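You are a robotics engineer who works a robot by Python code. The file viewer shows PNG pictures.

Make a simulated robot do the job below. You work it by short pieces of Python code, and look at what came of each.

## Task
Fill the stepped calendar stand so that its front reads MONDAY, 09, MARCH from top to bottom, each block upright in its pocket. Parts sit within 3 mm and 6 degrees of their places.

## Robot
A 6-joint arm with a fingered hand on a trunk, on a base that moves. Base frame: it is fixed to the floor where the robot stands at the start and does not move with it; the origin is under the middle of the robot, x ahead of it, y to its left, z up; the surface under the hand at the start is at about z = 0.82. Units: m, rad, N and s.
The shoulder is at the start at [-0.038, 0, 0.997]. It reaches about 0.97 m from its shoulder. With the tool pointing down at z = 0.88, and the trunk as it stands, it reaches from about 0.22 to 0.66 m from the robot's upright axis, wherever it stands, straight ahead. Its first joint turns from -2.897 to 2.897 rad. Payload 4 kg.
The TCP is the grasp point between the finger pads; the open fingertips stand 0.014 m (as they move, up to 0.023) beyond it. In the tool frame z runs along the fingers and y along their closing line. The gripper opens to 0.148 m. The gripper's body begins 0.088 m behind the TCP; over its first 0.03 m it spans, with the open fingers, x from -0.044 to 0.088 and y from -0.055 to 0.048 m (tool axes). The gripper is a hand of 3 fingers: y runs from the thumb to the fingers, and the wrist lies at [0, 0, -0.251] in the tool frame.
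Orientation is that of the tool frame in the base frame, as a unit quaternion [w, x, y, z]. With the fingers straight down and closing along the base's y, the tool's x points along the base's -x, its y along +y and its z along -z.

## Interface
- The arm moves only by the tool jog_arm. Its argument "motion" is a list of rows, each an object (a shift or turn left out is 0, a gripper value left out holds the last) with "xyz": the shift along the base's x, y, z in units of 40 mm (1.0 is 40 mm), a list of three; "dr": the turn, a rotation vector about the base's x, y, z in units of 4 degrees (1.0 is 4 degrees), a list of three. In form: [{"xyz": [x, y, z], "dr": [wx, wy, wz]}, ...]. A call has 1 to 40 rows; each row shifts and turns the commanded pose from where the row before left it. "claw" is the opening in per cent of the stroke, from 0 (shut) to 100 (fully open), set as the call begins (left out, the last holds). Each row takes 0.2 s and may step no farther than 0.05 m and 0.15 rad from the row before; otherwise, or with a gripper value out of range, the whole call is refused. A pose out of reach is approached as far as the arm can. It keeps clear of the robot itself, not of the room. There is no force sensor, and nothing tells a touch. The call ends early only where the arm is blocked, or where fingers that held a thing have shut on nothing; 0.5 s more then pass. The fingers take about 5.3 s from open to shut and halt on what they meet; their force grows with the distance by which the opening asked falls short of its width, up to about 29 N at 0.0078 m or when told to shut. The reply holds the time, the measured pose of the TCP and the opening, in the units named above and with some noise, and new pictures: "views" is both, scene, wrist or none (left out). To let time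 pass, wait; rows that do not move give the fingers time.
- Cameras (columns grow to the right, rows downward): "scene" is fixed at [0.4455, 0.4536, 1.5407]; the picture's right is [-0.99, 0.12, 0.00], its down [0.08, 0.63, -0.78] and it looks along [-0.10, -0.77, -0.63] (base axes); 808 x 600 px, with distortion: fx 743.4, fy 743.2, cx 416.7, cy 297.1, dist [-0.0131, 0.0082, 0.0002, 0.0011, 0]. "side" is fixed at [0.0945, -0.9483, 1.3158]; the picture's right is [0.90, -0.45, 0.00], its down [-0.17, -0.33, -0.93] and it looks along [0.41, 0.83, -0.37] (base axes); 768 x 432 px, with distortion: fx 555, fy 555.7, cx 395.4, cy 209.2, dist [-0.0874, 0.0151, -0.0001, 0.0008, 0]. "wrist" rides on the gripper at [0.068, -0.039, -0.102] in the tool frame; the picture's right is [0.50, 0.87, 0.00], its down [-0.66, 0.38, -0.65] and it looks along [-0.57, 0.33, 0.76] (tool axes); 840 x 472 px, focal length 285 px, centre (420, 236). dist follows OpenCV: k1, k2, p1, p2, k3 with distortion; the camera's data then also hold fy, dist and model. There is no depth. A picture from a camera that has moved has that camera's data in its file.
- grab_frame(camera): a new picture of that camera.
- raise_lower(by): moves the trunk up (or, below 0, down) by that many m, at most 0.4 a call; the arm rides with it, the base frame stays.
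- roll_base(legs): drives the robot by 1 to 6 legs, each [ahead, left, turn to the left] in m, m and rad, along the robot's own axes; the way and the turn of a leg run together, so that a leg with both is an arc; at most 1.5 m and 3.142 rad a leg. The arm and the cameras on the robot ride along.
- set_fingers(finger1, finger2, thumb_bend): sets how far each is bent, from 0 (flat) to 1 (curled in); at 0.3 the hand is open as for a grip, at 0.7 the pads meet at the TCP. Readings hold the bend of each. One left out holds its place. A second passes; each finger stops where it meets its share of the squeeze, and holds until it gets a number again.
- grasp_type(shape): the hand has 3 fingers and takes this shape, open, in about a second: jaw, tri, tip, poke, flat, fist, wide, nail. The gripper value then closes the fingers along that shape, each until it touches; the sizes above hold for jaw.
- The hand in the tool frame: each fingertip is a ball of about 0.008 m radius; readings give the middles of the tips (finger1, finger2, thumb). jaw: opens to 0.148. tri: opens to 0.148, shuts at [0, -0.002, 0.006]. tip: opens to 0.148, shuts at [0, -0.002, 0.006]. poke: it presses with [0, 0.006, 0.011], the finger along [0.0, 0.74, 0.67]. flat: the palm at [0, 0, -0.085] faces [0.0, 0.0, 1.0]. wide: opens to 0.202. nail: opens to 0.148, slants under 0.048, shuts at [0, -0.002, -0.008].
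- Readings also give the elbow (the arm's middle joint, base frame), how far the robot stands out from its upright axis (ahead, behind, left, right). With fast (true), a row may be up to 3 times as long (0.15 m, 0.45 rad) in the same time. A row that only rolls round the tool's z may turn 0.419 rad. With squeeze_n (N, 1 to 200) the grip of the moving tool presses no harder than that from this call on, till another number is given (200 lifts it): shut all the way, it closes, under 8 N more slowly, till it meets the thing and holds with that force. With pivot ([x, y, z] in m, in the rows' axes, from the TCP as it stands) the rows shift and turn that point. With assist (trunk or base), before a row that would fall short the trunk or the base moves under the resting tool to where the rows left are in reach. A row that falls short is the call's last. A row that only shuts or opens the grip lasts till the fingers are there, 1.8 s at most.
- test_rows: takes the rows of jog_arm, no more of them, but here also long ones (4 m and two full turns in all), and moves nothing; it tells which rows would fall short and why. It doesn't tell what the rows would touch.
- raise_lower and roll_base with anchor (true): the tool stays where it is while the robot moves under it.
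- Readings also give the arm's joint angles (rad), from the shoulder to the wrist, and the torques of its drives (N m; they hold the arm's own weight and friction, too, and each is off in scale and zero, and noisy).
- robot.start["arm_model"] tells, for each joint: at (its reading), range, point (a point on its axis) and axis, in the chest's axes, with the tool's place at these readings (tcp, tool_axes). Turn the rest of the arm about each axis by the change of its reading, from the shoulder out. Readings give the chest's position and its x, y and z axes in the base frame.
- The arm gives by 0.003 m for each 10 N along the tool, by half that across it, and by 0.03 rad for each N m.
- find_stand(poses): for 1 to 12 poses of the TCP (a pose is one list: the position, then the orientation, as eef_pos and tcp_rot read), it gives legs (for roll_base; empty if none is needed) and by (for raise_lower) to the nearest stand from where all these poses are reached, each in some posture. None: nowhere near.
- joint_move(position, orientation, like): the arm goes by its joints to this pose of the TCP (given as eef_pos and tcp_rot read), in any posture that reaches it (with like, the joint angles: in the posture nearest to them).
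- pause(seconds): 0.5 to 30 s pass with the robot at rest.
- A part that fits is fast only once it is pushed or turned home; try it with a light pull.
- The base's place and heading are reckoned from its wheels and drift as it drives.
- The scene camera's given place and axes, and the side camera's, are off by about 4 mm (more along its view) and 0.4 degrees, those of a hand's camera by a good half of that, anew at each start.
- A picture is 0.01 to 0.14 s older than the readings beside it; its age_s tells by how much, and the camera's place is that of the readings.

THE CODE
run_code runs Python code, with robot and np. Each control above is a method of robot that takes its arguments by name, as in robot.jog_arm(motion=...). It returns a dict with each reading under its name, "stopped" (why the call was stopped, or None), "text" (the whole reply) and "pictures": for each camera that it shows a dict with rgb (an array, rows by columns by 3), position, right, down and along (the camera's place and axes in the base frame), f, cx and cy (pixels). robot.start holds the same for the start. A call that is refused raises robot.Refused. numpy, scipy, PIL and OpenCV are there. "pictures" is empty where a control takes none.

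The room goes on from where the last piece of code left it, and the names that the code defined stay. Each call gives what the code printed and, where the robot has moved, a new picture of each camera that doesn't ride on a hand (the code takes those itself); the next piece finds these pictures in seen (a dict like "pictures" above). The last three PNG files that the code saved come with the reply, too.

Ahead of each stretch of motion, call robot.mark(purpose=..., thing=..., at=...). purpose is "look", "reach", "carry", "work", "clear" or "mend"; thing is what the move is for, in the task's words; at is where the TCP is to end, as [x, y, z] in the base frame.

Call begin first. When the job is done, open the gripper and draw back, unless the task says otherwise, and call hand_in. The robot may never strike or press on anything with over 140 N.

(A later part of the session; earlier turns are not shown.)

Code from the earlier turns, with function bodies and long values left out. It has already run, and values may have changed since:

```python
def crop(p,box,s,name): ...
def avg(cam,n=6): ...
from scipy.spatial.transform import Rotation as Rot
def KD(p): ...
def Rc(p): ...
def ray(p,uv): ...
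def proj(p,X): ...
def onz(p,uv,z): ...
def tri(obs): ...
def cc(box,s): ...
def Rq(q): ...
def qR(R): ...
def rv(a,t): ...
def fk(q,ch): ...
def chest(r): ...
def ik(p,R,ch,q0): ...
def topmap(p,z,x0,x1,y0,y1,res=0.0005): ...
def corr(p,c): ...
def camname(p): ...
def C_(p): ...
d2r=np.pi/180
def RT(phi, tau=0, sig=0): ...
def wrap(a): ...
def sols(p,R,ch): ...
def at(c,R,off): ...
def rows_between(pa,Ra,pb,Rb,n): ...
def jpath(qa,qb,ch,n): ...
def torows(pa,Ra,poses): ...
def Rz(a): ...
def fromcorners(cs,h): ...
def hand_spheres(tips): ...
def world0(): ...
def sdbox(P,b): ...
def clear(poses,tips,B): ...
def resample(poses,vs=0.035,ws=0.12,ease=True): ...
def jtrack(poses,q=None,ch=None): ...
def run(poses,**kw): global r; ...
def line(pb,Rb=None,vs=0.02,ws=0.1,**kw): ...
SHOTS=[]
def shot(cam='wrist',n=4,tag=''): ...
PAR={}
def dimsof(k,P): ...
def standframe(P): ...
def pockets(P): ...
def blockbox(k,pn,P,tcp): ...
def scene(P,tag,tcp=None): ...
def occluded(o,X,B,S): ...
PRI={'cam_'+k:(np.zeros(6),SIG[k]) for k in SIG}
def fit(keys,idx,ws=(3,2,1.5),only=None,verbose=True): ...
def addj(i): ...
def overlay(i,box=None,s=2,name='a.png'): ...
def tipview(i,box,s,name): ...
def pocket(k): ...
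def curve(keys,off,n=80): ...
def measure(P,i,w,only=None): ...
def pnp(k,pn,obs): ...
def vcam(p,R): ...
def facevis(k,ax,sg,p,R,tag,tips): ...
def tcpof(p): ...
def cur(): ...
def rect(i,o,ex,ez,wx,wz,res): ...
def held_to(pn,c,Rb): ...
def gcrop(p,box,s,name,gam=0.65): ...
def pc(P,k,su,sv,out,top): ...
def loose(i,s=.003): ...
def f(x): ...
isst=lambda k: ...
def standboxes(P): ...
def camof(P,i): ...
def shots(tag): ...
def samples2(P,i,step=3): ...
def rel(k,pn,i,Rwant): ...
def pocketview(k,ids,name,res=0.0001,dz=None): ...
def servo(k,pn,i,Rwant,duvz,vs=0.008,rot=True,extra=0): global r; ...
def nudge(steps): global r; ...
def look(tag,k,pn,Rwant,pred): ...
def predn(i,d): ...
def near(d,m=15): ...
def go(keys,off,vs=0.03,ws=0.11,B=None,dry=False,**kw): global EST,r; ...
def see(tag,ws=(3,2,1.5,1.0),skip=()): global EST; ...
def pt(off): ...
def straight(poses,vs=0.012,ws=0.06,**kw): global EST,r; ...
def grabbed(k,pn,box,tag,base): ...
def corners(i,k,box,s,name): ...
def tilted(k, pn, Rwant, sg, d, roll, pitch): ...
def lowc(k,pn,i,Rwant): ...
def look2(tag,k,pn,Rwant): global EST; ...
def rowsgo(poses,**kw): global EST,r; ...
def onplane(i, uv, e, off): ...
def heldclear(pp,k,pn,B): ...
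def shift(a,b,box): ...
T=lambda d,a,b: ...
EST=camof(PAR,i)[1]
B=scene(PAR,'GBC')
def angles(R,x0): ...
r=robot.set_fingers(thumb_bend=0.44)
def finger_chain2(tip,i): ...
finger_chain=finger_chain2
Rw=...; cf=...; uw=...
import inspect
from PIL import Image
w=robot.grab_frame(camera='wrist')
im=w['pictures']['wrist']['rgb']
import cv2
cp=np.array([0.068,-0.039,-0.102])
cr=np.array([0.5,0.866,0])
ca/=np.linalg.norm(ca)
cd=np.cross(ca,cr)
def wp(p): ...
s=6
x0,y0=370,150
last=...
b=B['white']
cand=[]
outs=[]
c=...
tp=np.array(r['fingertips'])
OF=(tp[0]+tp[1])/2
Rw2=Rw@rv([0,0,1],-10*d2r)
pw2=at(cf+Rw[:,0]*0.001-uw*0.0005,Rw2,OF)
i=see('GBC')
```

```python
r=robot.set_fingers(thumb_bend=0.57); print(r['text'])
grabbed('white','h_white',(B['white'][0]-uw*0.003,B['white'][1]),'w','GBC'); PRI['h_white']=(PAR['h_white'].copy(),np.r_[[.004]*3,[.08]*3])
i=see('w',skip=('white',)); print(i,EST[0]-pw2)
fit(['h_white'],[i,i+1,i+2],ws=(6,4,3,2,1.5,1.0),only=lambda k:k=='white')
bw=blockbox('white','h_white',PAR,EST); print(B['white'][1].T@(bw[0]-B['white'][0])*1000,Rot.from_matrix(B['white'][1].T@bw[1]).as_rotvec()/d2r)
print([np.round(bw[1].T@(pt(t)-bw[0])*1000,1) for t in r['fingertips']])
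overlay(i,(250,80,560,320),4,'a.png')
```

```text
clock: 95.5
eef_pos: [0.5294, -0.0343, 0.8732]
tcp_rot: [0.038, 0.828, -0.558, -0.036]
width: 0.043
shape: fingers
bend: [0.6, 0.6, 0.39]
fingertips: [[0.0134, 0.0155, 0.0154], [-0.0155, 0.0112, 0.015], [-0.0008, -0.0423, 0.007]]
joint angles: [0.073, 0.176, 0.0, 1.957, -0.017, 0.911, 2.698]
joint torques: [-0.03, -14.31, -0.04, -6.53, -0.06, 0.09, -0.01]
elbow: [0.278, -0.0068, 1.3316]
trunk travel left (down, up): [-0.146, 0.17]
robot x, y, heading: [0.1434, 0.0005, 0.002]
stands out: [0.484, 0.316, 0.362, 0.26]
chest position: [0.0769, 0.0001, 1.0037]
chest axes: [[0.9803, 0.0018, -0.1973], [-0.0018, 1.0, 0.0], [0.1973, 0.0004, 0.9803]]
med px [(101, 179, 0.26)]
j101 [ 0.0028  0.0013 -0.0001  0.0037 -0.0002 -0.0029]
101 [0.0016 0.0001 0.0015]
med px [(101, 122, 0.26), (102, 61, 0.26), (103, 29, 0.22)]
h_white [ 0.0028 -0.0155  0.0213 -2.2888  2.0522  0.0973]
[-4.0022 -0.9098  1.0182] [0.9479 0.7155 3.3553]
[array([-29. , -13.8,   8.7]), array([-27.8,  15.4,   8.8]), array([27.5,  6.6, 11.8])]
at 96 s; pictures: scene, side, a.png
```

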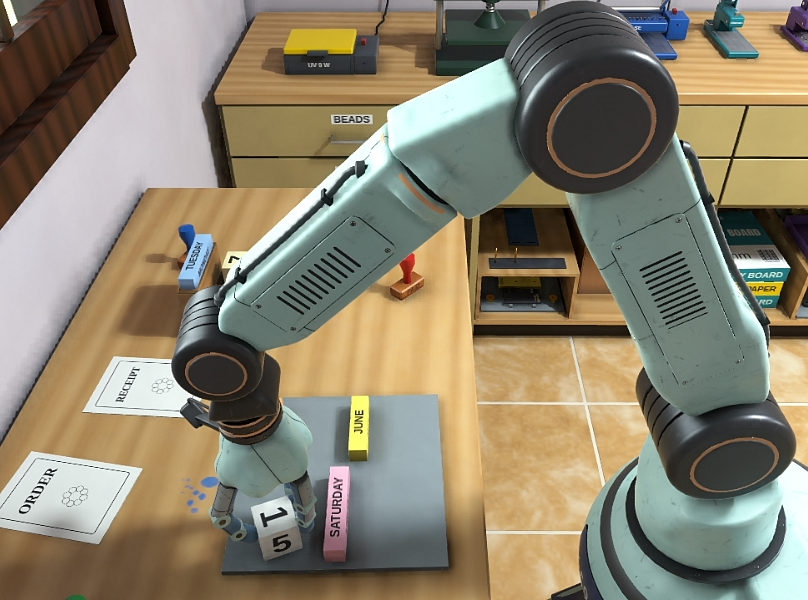

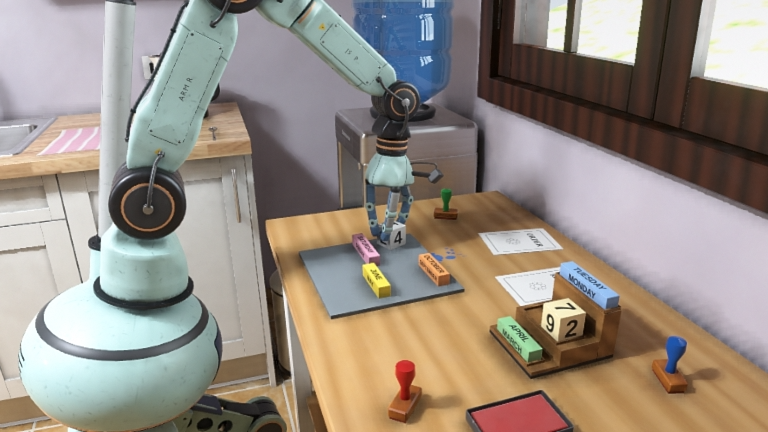

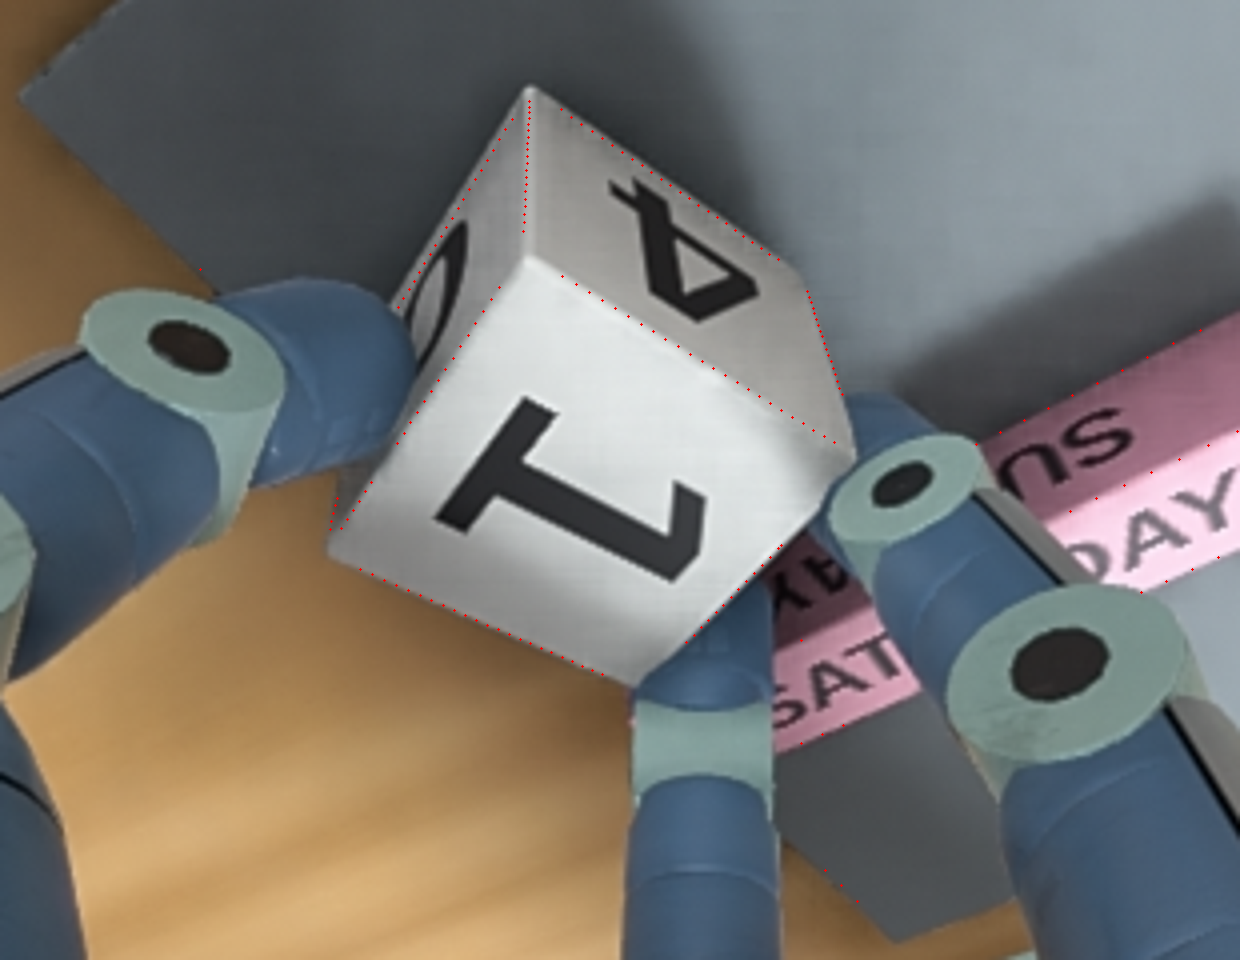

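```python
k,pn,Rwant='white','h_white',Rz(180)
Bw={n:b for n,b in B.items() if n!='white'}
sg=(-1,1); T=lambda d,a,b: tilted(k,pn,Rwant,sg,d,a,b)
print(pocket('white'),pocket('cream'),np.round(Rwant))
for d,a,b in [([-2,2,50],3,3),([1.2,-1,30],3,3),([1.2,-1,15],4,3.5),([1.2,-1,7.5],4,3.5),([0,0,3],4,3.5),([0,0,0],0,0)]:
    P_=T(d,a,b); print(d,near(clear([P_],r['fingertips'],Bw)),{n:v for n,v in heldclear([P_],k,pn,Bw).items() if v[0]<8})
print(angles(EST[1],[22,-6,0]),angles(T([0,0,0],0,0)[1],[180,-6,0]),angles(T([0,0,0],4,3.5)[1],[180,-6,0]))
```

```text
[ 0.6064 -0.4181  0.8568] [ 0.6002 -0.4641  0.8568] [[-1. -0.  0.]
 [ 0. -1.  0.]
 [ 0.  0.  1.]]
[-2, 2, 50] {} {}
[1.2, -1, 30] {'blue': (7.5, 0, 17), 's3': (13.6, 0, 17), 'rblueF': (9.6, 0, 17)} {'cream': (np.float64(4.3), 0)}
[1.2, -1, 15] {'blue': (8.1, 0, 17), 'cream': (7.2, 0, 35), 's3': (4.8, 0, 17), 'rblueF': (3.8, 0, 17), 'rblueL': (12.8, 0, 16)} {'cream': (np.float64(4.2), 0)}
[1.2, -1, 7.5] {'blue': (8.0, 0, 29), 'cream': (4.7, 0, 34), 's3': (4.1, 0, 17), 'rblueF': (3.9, 0, 16), 'rblueL': (10.8, 0, 14)} {'cream': (np.float64(4.2), 0), 's2': (np.float64(7.6), 0), 'rwhiteF': (np.float64(3.6), 0), 'rwhiteB': (np.float64(5.7), 0), 'rwhiteL': (np.float64(3.5), 0), 'rwhiteR': (np.float64(5.3), 0), 'rcreamF': (np.float64(6.3), 0)}
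[0, 0, 3] {'blue': (9.2, 0, 29), 'cream': (4.1, 0, 33), 's3': (5.3, 0, 17), 'rblueF': (5.2, 0, 15), 'rblueL': (10.0, 0, 13)} {'cream': (np.float64(5.1), 0), 's2': (np.float64(3.1), 0), 'rwhiteF': (np.float64(0.9), 0), 'rwhiteB': (np.float64(1.7), 0), 'rwhiteL': (np.float64(1.1), 0), 'rwhiteR': (np.float64(1.4), 0), 'rcreamF': (np.float64(3.8), 0), 'rcreamB': (np.float64(5.3), 0)}
[0, 0, 0] {'blue': (4.8, 0, 27), 'cream': (1.5, 0, 32), 's3': (2.2, 0, 31), 'rblueF': (1.3, 0, 29), 'rblueL': (8.2, 0, 11)} {'cream': (np.float64(5.0), 0), 's2': (np.float64(0.1), 0), 'rwhiteF': (np.float64(1.1), 0), 'rwhiteB': (np.float64(1.1), 0), 'rwhiteL': (np.float64(1.1), 0), 'rwhiteR': (np.float64(1.1), 0), 'rcreamF': (np.float64(3.6), 0), 'rcreamB': (np.float64(3.6), 0)}
[22.0265 -5.8087 -1.2186] [178.5973  -5.2317  -0.1759] [178.9589  -8.815   -4.1292]
at 96 s; pictures: none, as the robot has not moved
```

```python
off=PAR[pn][:3].copy(); c0=pt(off); a0=angles(EST[1],[22,-6,0])
PH=T([-1,3,32],4,3.5); c1=PH[0]+PH[1]@off; a1=angles(PH[1],[180,-6,0]); print(c0,c1,a1)
keys=[[0,*c0,*a0],[0.13,c0[0]+.001,c0[1]-.003,c0[2]+0.035,a0[0]+2,a0[1],a0[2]],[0.5,0.568,-0.215,0.95,102,-7,-2.5],[0.86,c1[0]-.004,c1[1]+.012,c1[2]+.032,a1[0]-3,a1[1],a1[2]],[1,*c1,*a1]]
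pp=go(keys,off,vs=0.028,ws=0.12,B=Bw,dry=True); print(heldclear(pp,k,pn,Bw))
ok=min([v[0] for v in clear(pp,r['fingertips'],Bw).values()])>6 and min(v[0] for n,v in heldclear(pp[1:],k,pn,Bw).items())>6
print(ok)
if ok:
    robot.mark(purpose='carry',thing='day block (0)',at=[float(x) for x in T([0,0,0],0,0)[0]])
    go(keys,off,vs=0.028,ws=0.12)
    i=see('w',skip=('white',)); overlay(i,(200,0,680,400),3,'a.png')
```

```text
[ 0.5427 -0.031   0.8487] [ 0.6044 -0.4135  0.9125] [178.9589  -8.815   -4.1292]
26 q min [  4.   6.  66.  -3.  54. -45.   0.] max [ 43.  33. 111.  12.  65. 154.   0.] step 9.0
{'blue': (10.2, 25, 17), 'rblueF': (13.6, 25, 17)}
every row is in reach
{'cream': (np.float64(8.3), 25), 'mat': (np.float64(14.2), 0)}
True
26 q min [  4.   6.  66.  -3.  54. -45.   0.] max [ 43.  33. 111.  12.  65. 154.   0.] step 9.0
every row is in reach
stopped None err [-0.7 -2.9 -0.3] [-0.09 -0.31  0.13] [ 43.  33.  67.  12.  63. -45.] [[0.0134, 0.0155, 0.0154], [-0.0155, 0.0112, 0.015], [-0.0008, -0.0423, 0.007]]
med px [(104, 396, 0.29)]
j104 [ 0.0011 -0.0015  0.0002  0.0028 -0.0001  0.    ]
at 101 s; pictures: scene, side, a.png
```

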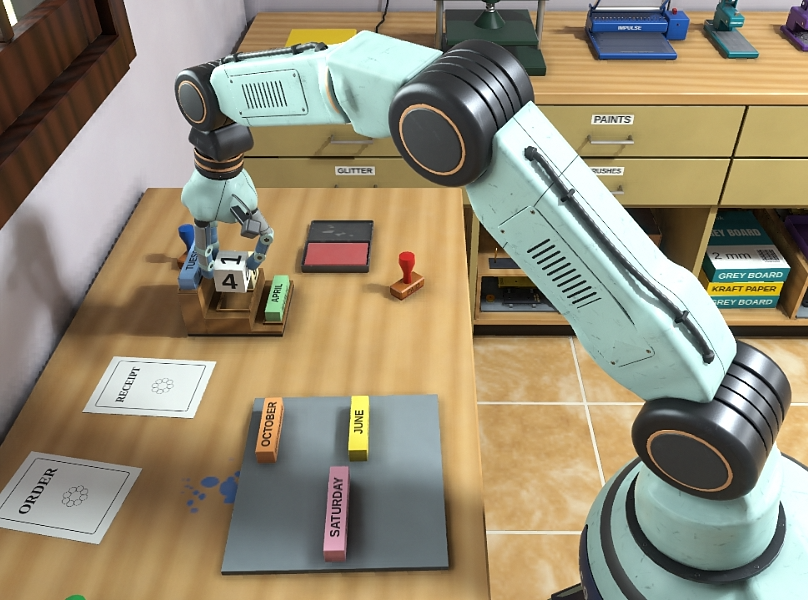

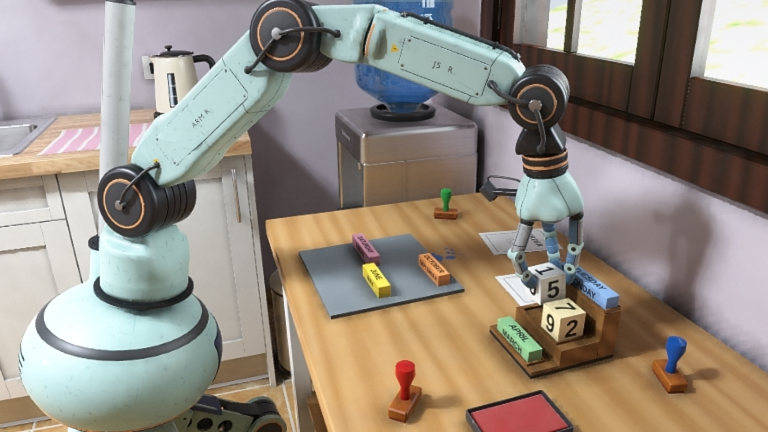

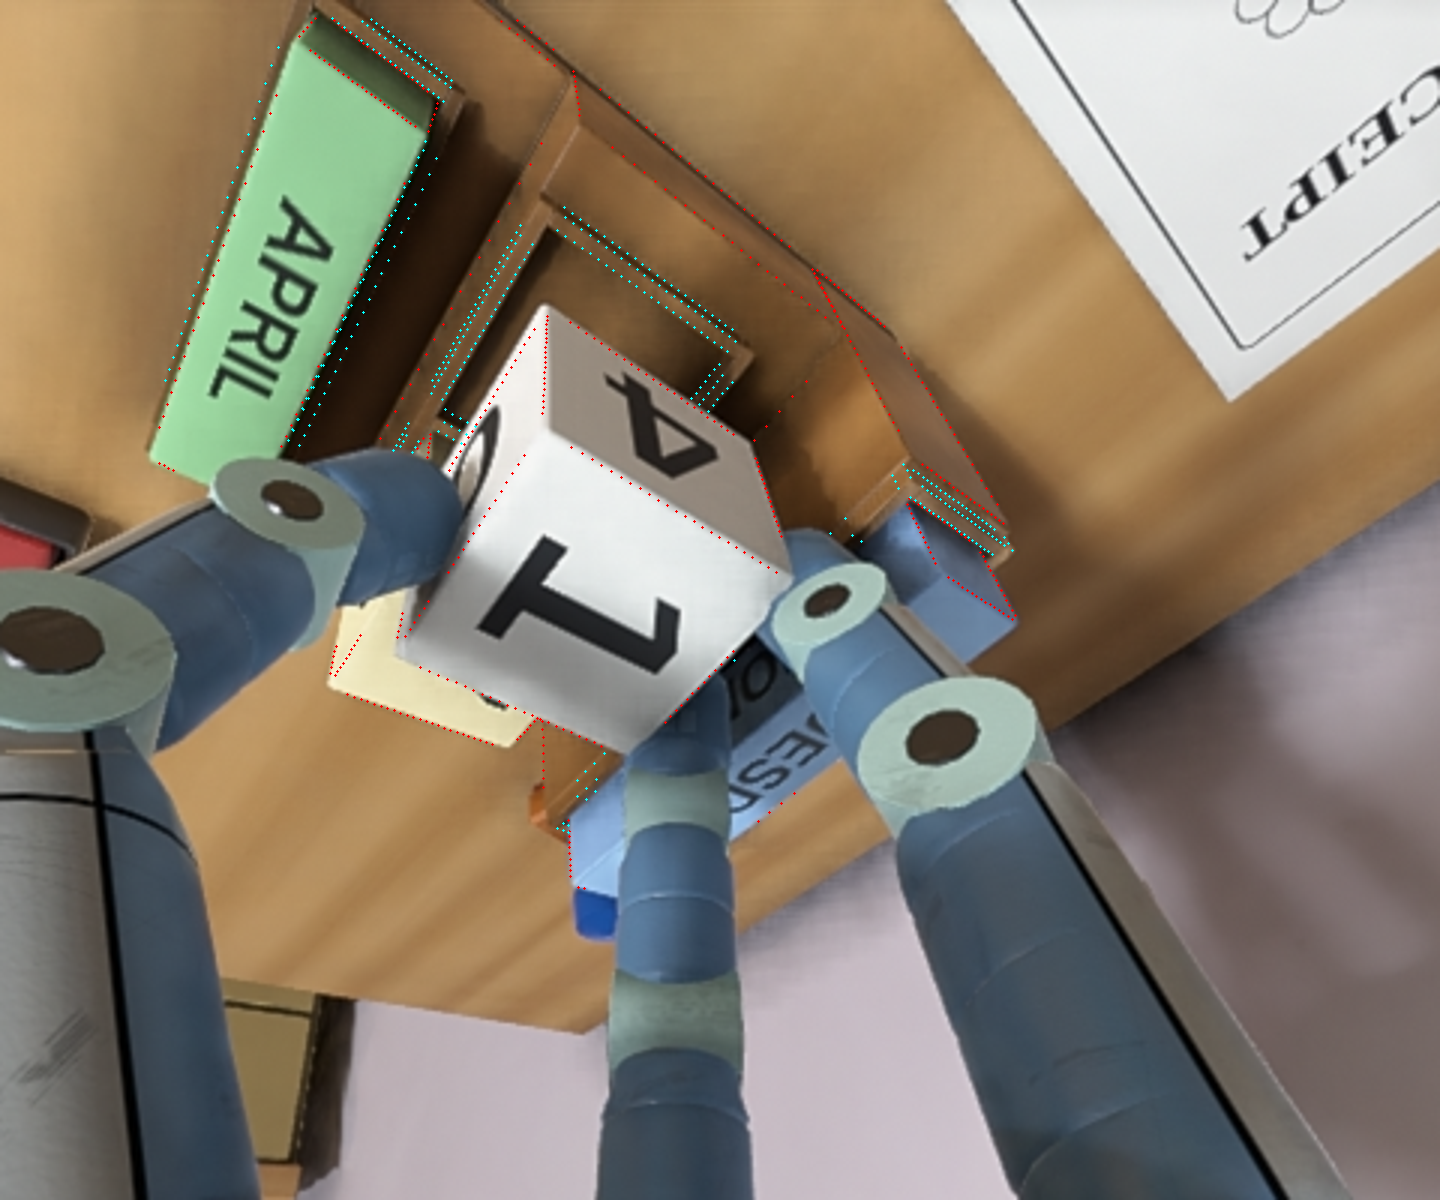

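```python
i=look2('w',k,pn,Rwant); print(i, near(clear([EST],r['fingertips'],Bw)))
overlay(i+1,(170,210,310,340),8,'a.png'); overlay(i+2,(480,240,640,390),7,'b.png')
```

```text
med px [(107, 430, 0.33)]
j107 [ 0.001  -0.0015  0.0002  0.0025 -0.0005  0.0004]
rigid (array([-1.84,  0.18, 34.71]), array([-3.45, -4.46,  0.03]))
med px [(107, 525, 0.25), (108, 578, 0.13), (109, 514, 0.13)]
h_white [ 0.0035 -0.0158  0.0207 -2.2902  2.0238  0.1189]
j107 [ 0.0009 -0.0015  0.0002  0.0029 -0.0011  0.0009]
all (array([-2.17,  0.71, 35.05]), array([-3.48, -3.12, -0.83]))
(1, 1) [-0.73 -0.88 35.  ]  (1, -1) [-1.41 -0.8  37.53]  (-1, 1) [-0.66 -0.34 32.7 ]  (-1, -1) [-1.34 -0.26 35.23]  
107 {'blue': (9.4, 0, 17), 'rblueF': (13.1, 0, 17)}
at 101 s; pictures: a.png, b.png
```

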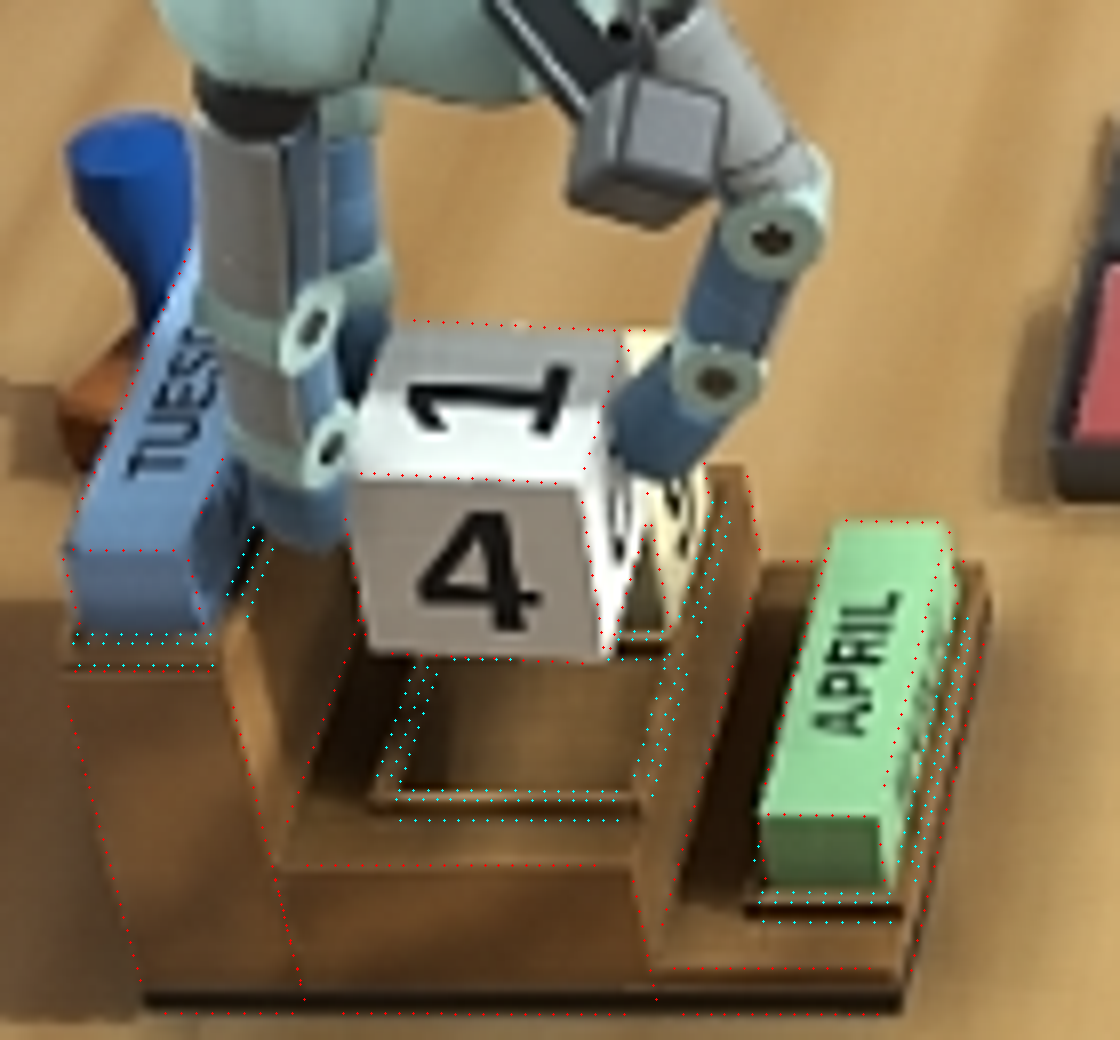

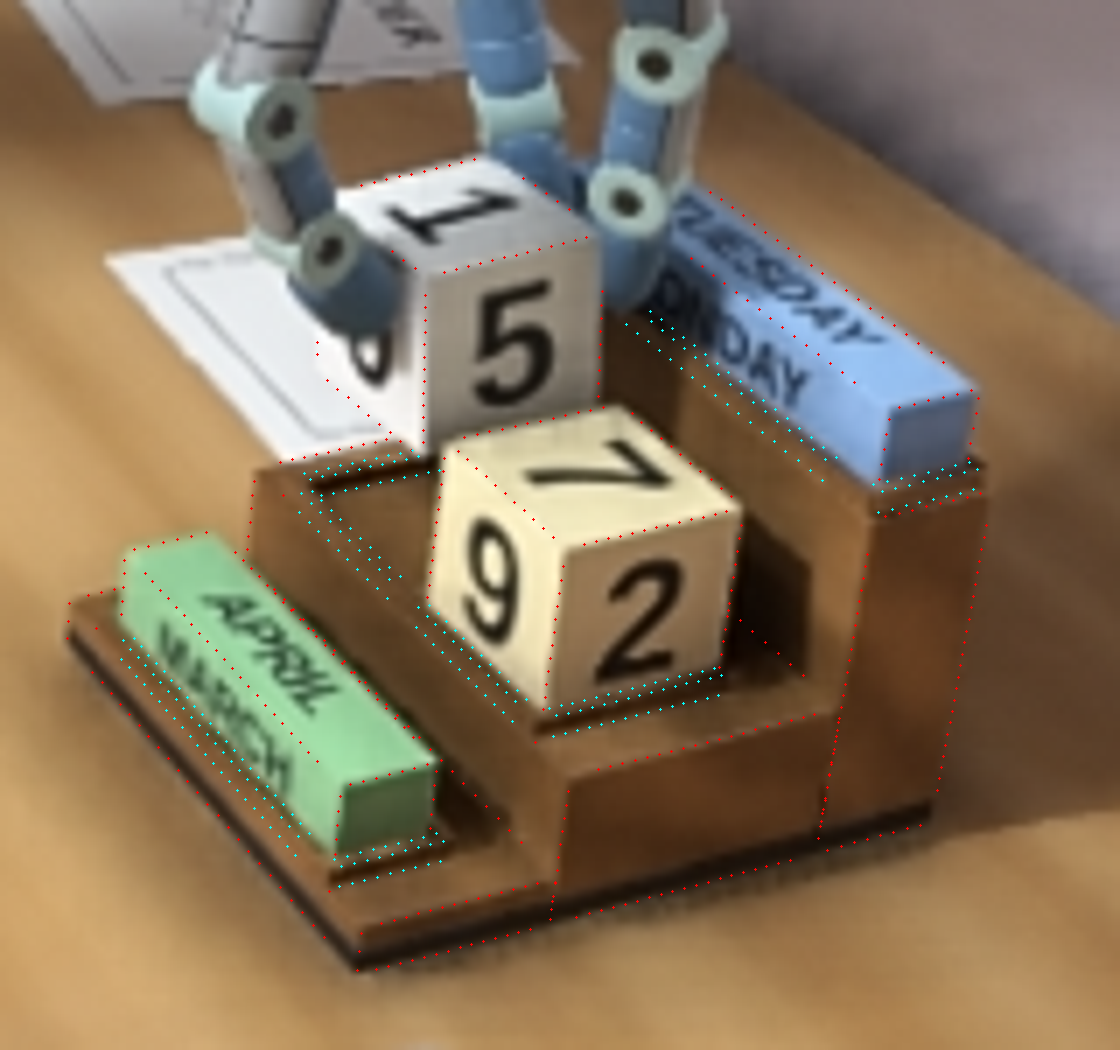

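```python
ps=[T([0.9,-0.8,15],4,3.5),T([1.0,-0.8,7.5],4,3.5)]
print(near(clear(resample([EST]+ps,0.002,0.02),r['fingertips'],Bw)), near(clear([T([0,0,0],0,0)],r['fingertips'],Bw)))
straight(ps,vs=0.006,ws=0.04)
i=look2('w',k,pn,Rwant); print(i, near(clear([EST],r['fingertips'],Bw)))
overlay(i,(290,20,560,290),5,'c.png'); overlay(i+1,(170,210,310,340),8,'a.png'); overlay(i+2,(480,240,640,390),7,'b.png')
```

```text
{'blue': (8.0, 13, 29), 'cream': (4.8, 13, 34), 's3': (4.2, 13, 17), 'rblueF': (4.0, 11, 17), 'rblueL': (11.1, 13, 14)} {'blue': (5.0, 0, 27), 'cream': (1.4, 0, 32), 's3': (2.0, 0, 31), 'rblueF': (1.1, 0, 29), 'rblueL': (8.8, 0, 11)}
6 stopped None err [-1.3  1.2  0.3] [[0.0134, 0.0155, 0.0154], [-0.0155, 0.0112, 0.015], [-0.0008, -0.0423, 0.007]] [2.27, -20.57, -0.13, -7.98, 0.02, -0.21, 0.05]
med px [(110, 567, 0.26)]
j110 [ 0.0009 -0.001  -0.0001  0.0033  0.0006 -0.0017]
rigid (array([-1.11,  0.59, 10.29]), array([-3.48, -3.75,  0.09]))
med px [(110, 666, 0.25), (111, 541, 0.13), (112, 495, 0.13)]
h_white [ 0.0036 -0.0159  0.0208 -2.2888  2.0235  0.1266]
j110 [ 0.0009 -0.001  -0.0002  0.0035 -0.     -0.0014]
all (array([-1.15,  0.66, 10.26]), array([-3.33, -3.46,  0.11]))
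(1, 1) [ 0.08 -0.52 10.38]  (1, -1) [ 0.08 -0.45 12.82]  (-1, 1) [ 0.16 -0.67  7.85]  (-1, -1) [ 0.16 -0.6  10.29]  
110 {'blue': (8.3, 0, 29), 'cream': (4.8, 0, 34), 's3': (4.6, 0, 17), 'rblueF': (4.6, 0, 16), 'rblueL': (11.3, 0, 14)}
at 103 s; pictures: scene, side, c.png, a.png, b.png
```

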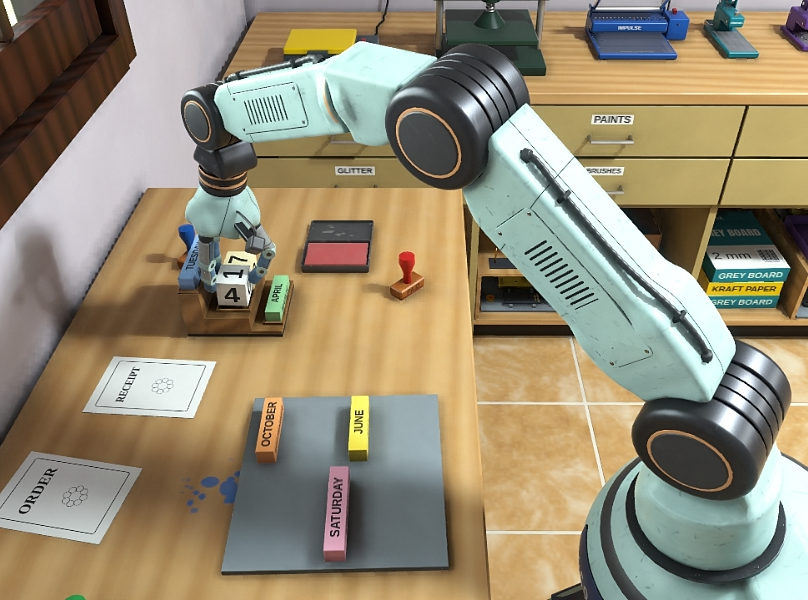

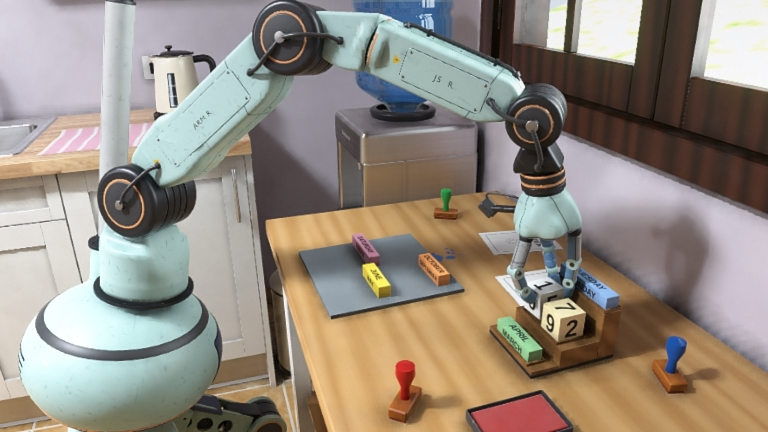

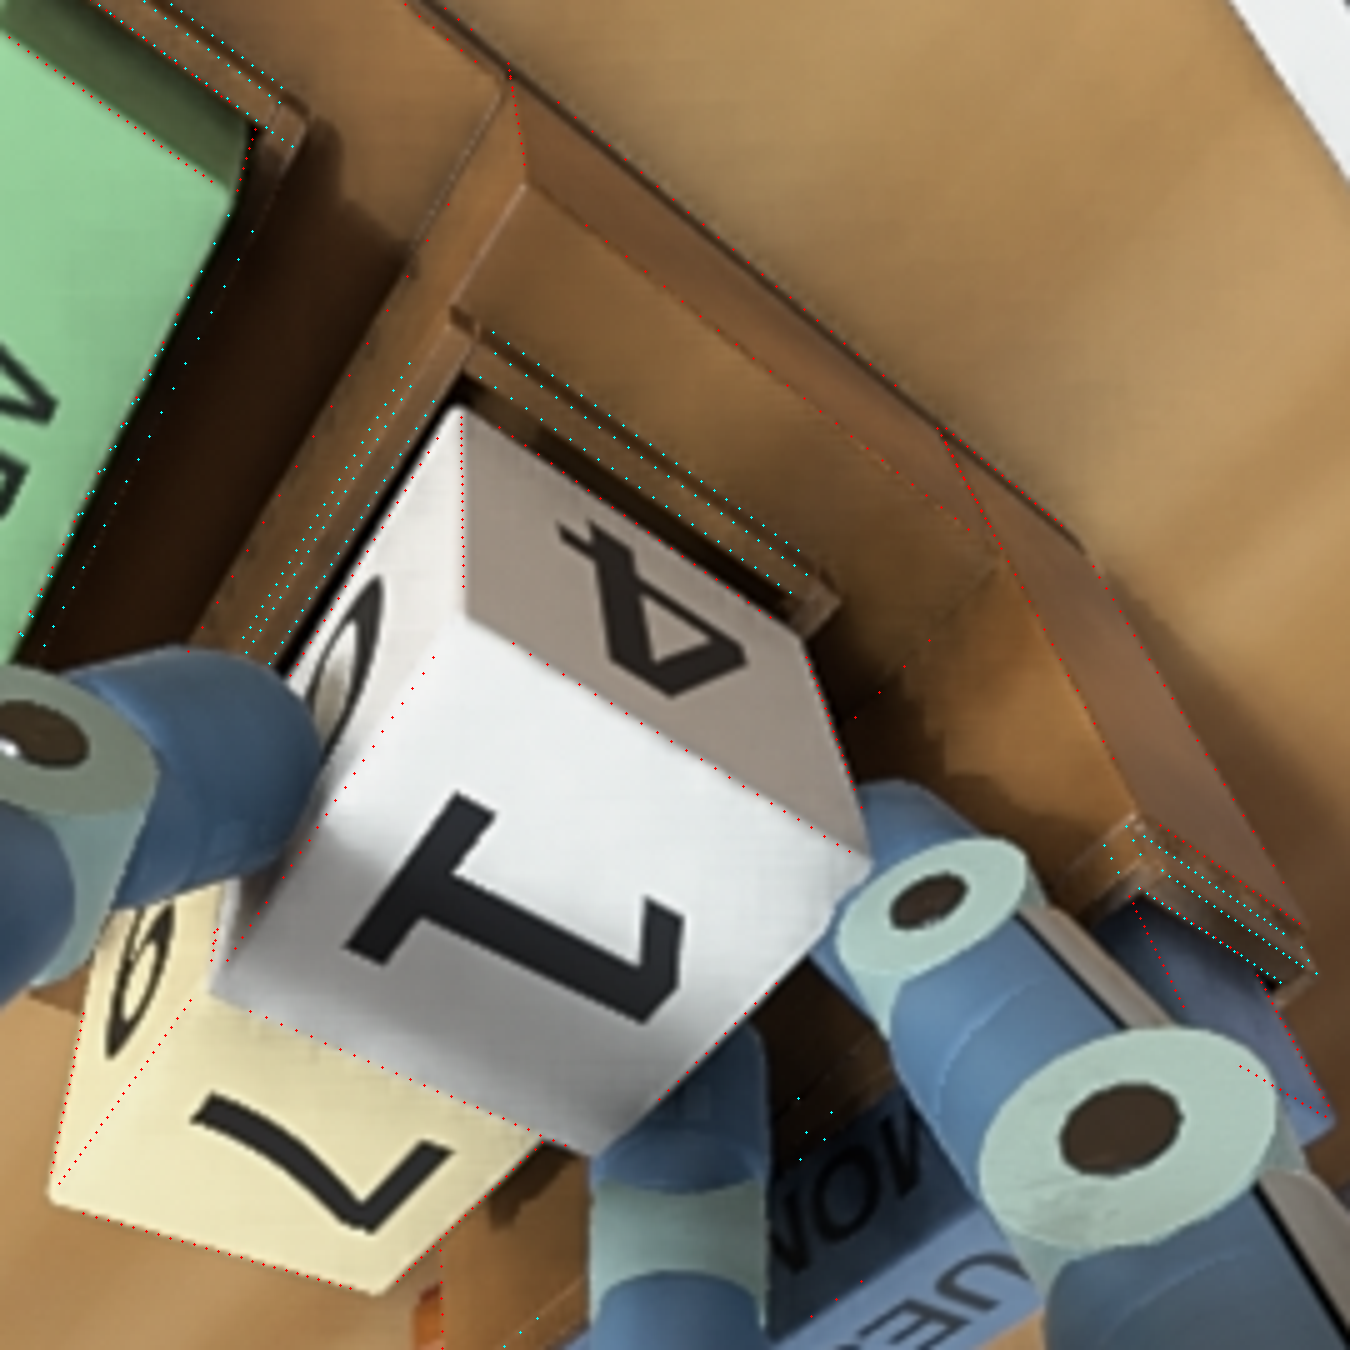

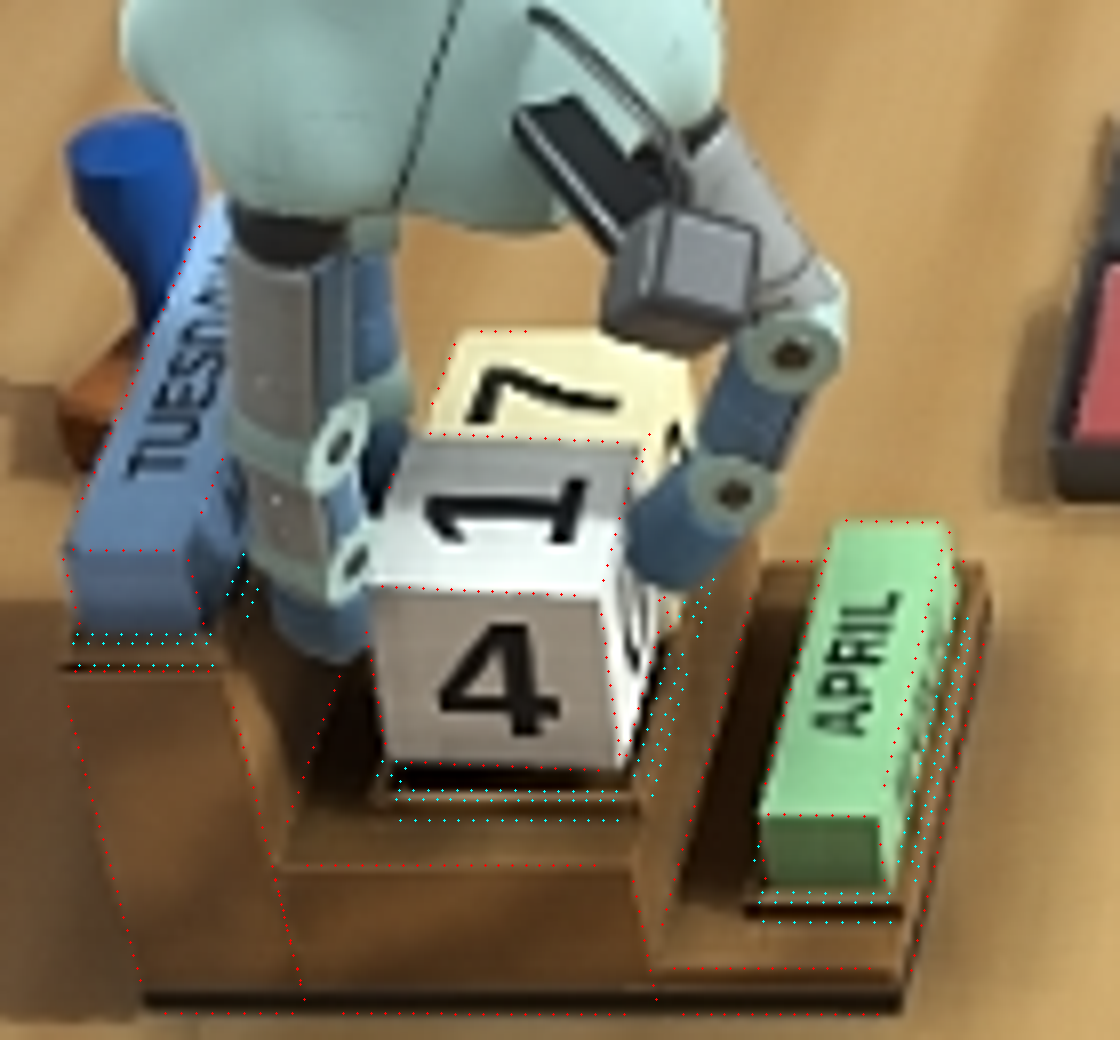

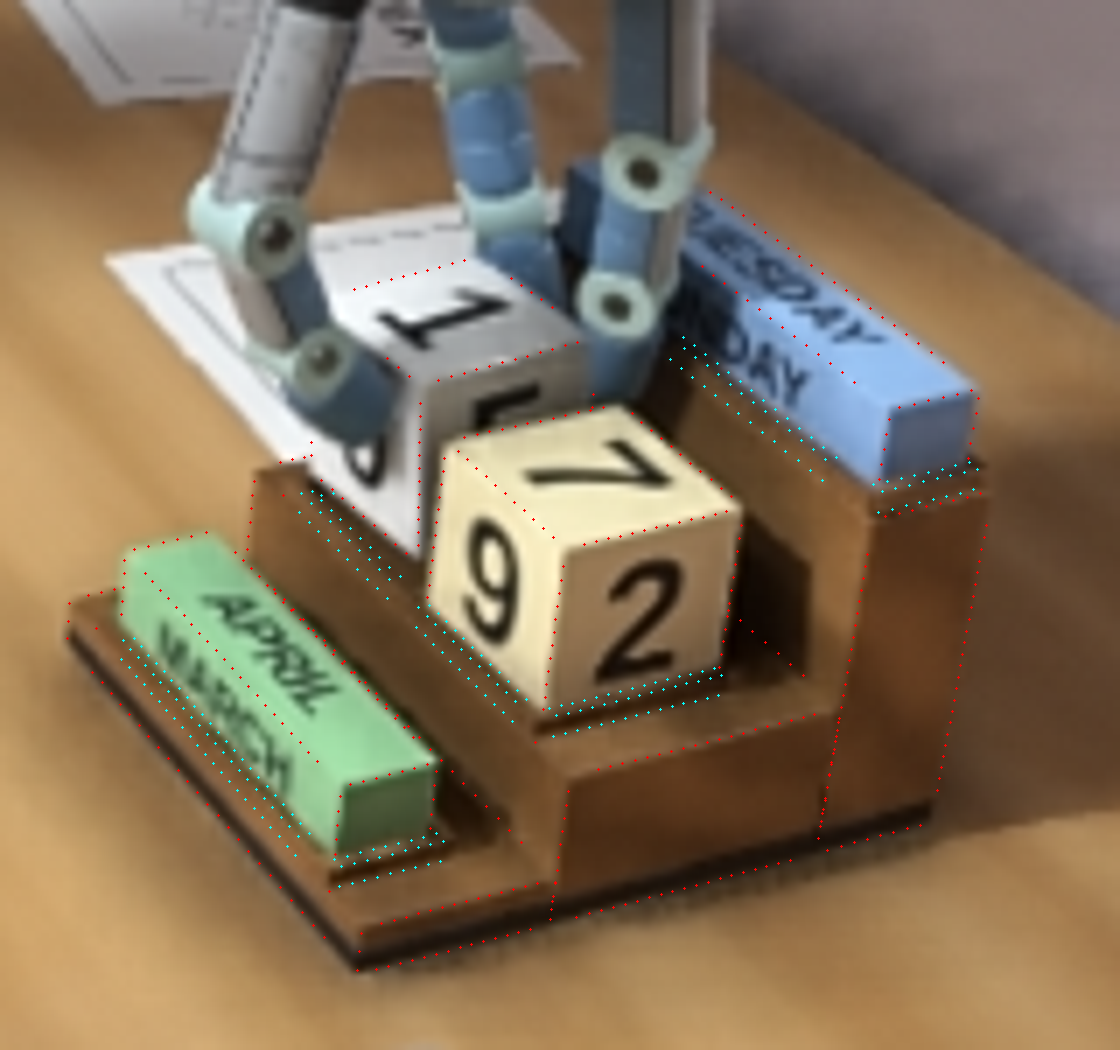

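```python
rowsgo([T([0.5,-0.7,6.0],3.6,3.4),T([0.5,-0.7,4.4],3.6,3.4),T([0.25,-0.4,3.6],3.6,3.4),T([0.0,-0.1,3.1],3.6,3.4)])
i=look2('w',k,pn,Rwant); print(i, near(clear([EST],r['fingertips'],Bw)))
overlay(i,(320,60,480,180),9,'c.png')
```

```text
stopped None [[0.0134, 0.0155, 0.0154], [-0.0155, 0.0112, 0.015], [-0.0008, -0.0423, 0.007]] [3.18, -21.29, -0.07, -7.57, 0.03, -0.13, -0.05]
med px [(113, 552, 0.26)]
j113 [ 0.0003 -0.0015  0.0002  0.0043  0.0023 -0.001 ]
rigid (array([-1.66,  1.83,  5.09]), array([-3.28, -3.35, -0.45]))
med px [(113, 654, 0.25), (114, 555, 0.13), (115, 494, 0.13)]
h_white [ 0.0035 -0.0158  0.0207 -2.2886  2.0227  0.1201]
j113 [ 0.0003 -0.0016  0.0002  0.0046  0.0014 -0.0005]
all (array([-1.58,  1.72,  5.12]), array([-3.47, -3.5 , -0.48]))
(1, 1) [-0.13  0.27  5.22]  (1, -1) [-0.56  0.34  7.75]  (-1, 1) [-0.05  0.54  2.64]  (-1, -1) [-0.48  0.61  5.18]  
113 {'blue': (9.0, 0, 29), 'cream': (4.0, 0, 33), 's3': (5.0, 0, 17), 'rblueF': (5.1, 0, 15), 'rblueL': (10.0, 0, 13)}
at 104 s; pictures: scene, side, c.png
```

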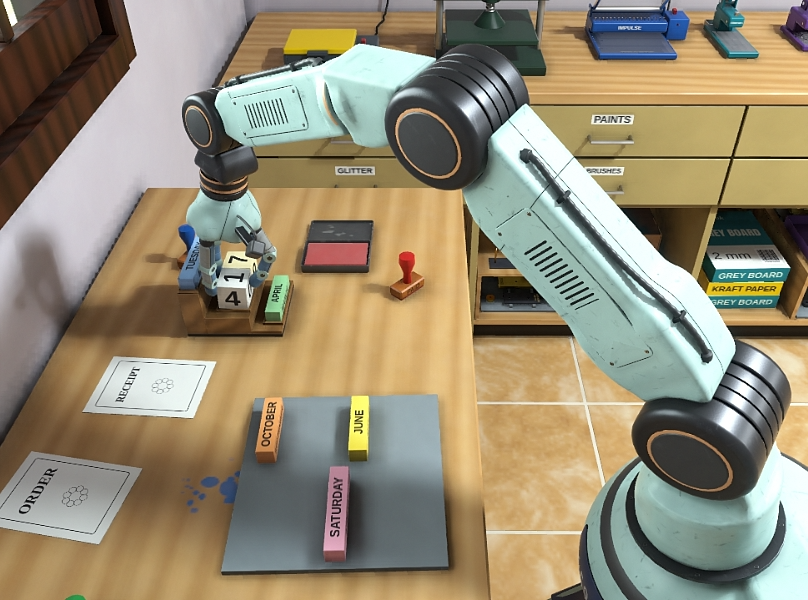

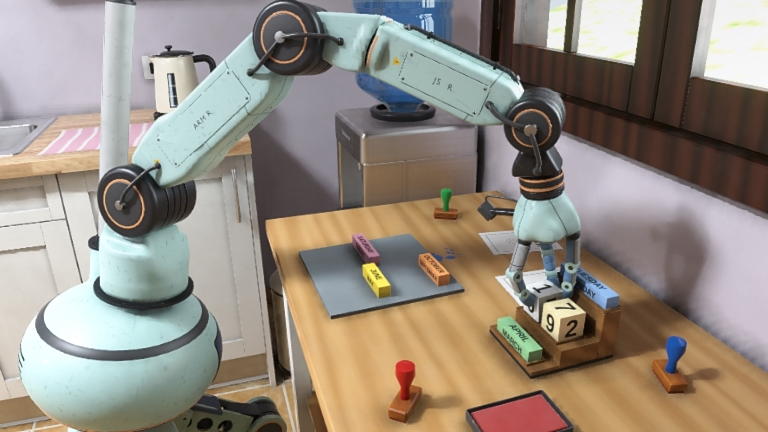

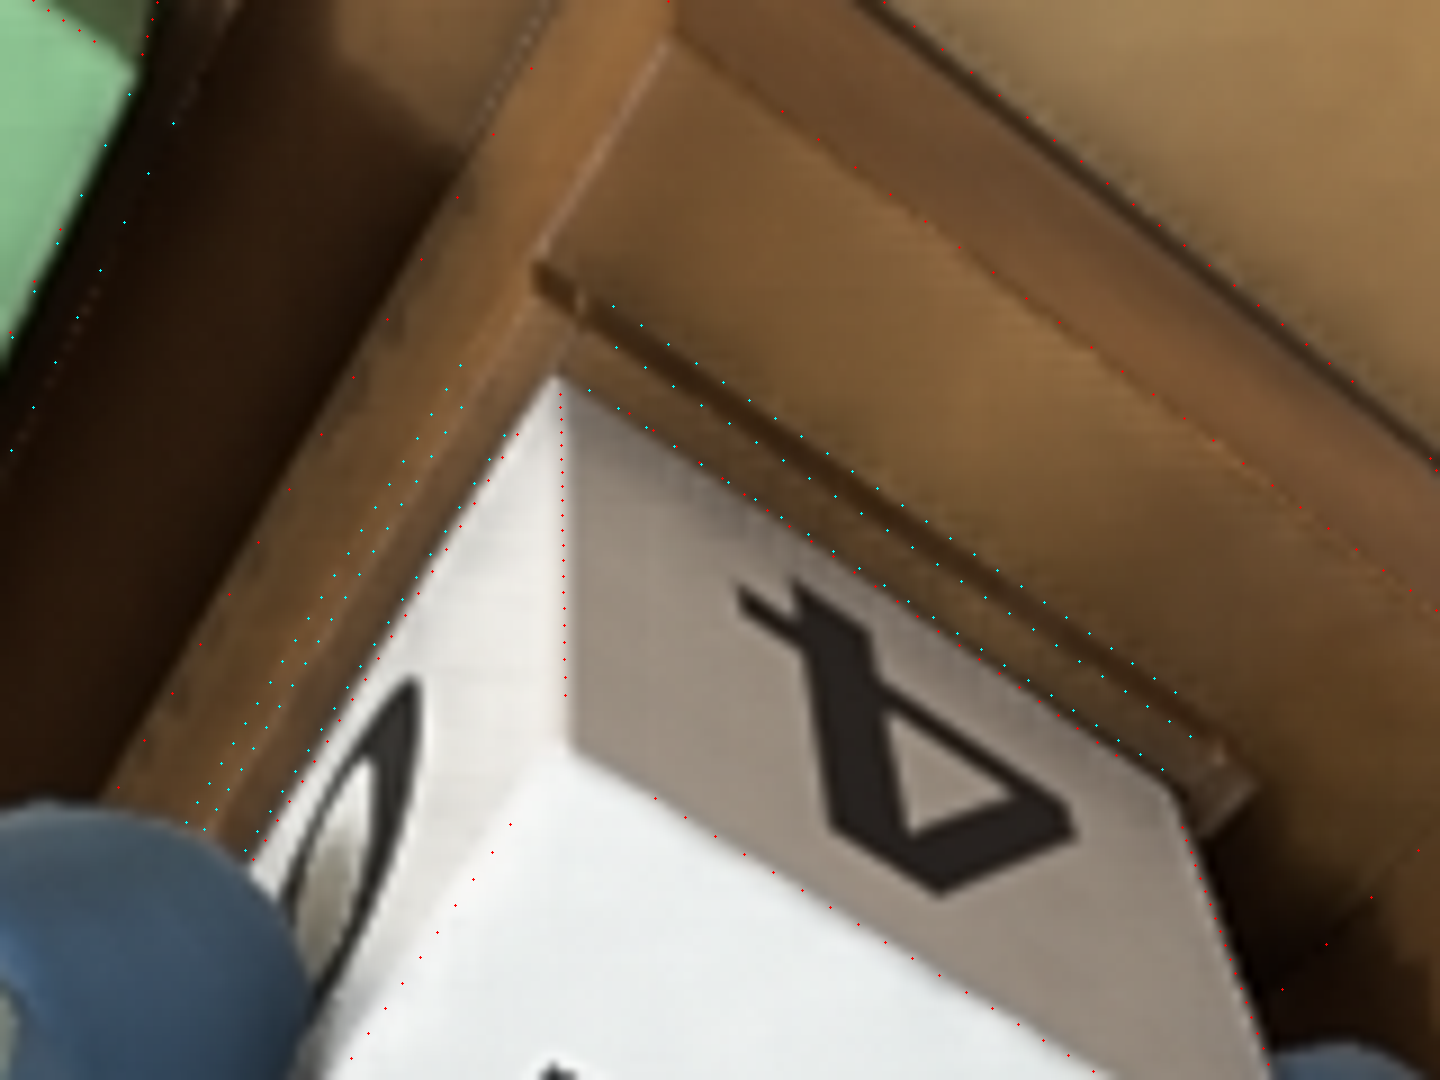

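```python
ps=[T([-0.15,0.4,2.5],2.7,2.5),T([-0.15,0.35,2.3],1.8,1.6),T([-0.15,0.3,1.8],1.1,0.9),T([-0.1,0.2,1.1],0.8,0.6),T([-0.1,0.2,0.4],0.7,0.5)]
print(near(clear(ps,r['fingertips'],Bw)))
rowsgo(ps)
i=look2('w',k,pn,Rwant); print(i, near(clear([EST],r['fingertips'],Bw)))
overlay(i,(290,20,560,290),5,'c.png'); overlay(i+1,(170,210,310,340),8,'a.png'); overlay(i+2,(480,240,640,390),7,'b.png')
```

```text
{'blue': (6.0, 4, 27), 'cream': (1.6, 4, 32), 's3': (2.9, 4, 32), 'rblueF': (2.2, 4, 31), 'rblueL': (9.0, 4, 11)}
stopped None [[0.0134, 0.0155, 0.0154], [-0.0155, 0.0112, 0.015], [-0.0008, -0.0423, 0.007]] [2.93, -21.31, -0.19, -8.02, 0.06, -0.16, -0.02]
med px [(116, 545, 0.24)]
j116 [ 0.0009 -0.0019 -0.0001  0.0028  0.0001 -0.0002]
rigid (array([-0.14,  0.39,  1.23]), array([-0.62, -0.84,  0.22]))
med px [(116, 627, 0.21), (117, 553, 0.13), (118, 486, 0.13)]
h_white [ 0.0035 -0.0159  0.0206 -2.2889  2.0228  0.117 ]
j116 [ 0.0009 -0.0019 -0.0002  0.0031 -0.0004  0.0001]
all (array([-0.22,  0.42,  1.31]), array([-0.69, -0.92,  0.21]))
(1, 1) [0.04 0.24 1.4 ]  (1, -1) [0.19 0.25 1.9 ]  (-1, 1) [0.05 0.09 0.73]  (-1, -1) [0.2  0.09 1.23]  
116 {'blue': (5.7, 0, 27), 'cream': (2.0, 0, 32), 's3': (2.6, 0, 32), 'rblueF': (1.9, 0, 31), 'rblueL': (8.9, 0, 11)}
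at 105 s; pictures: scene, side, c.png, a.png, b.png
```

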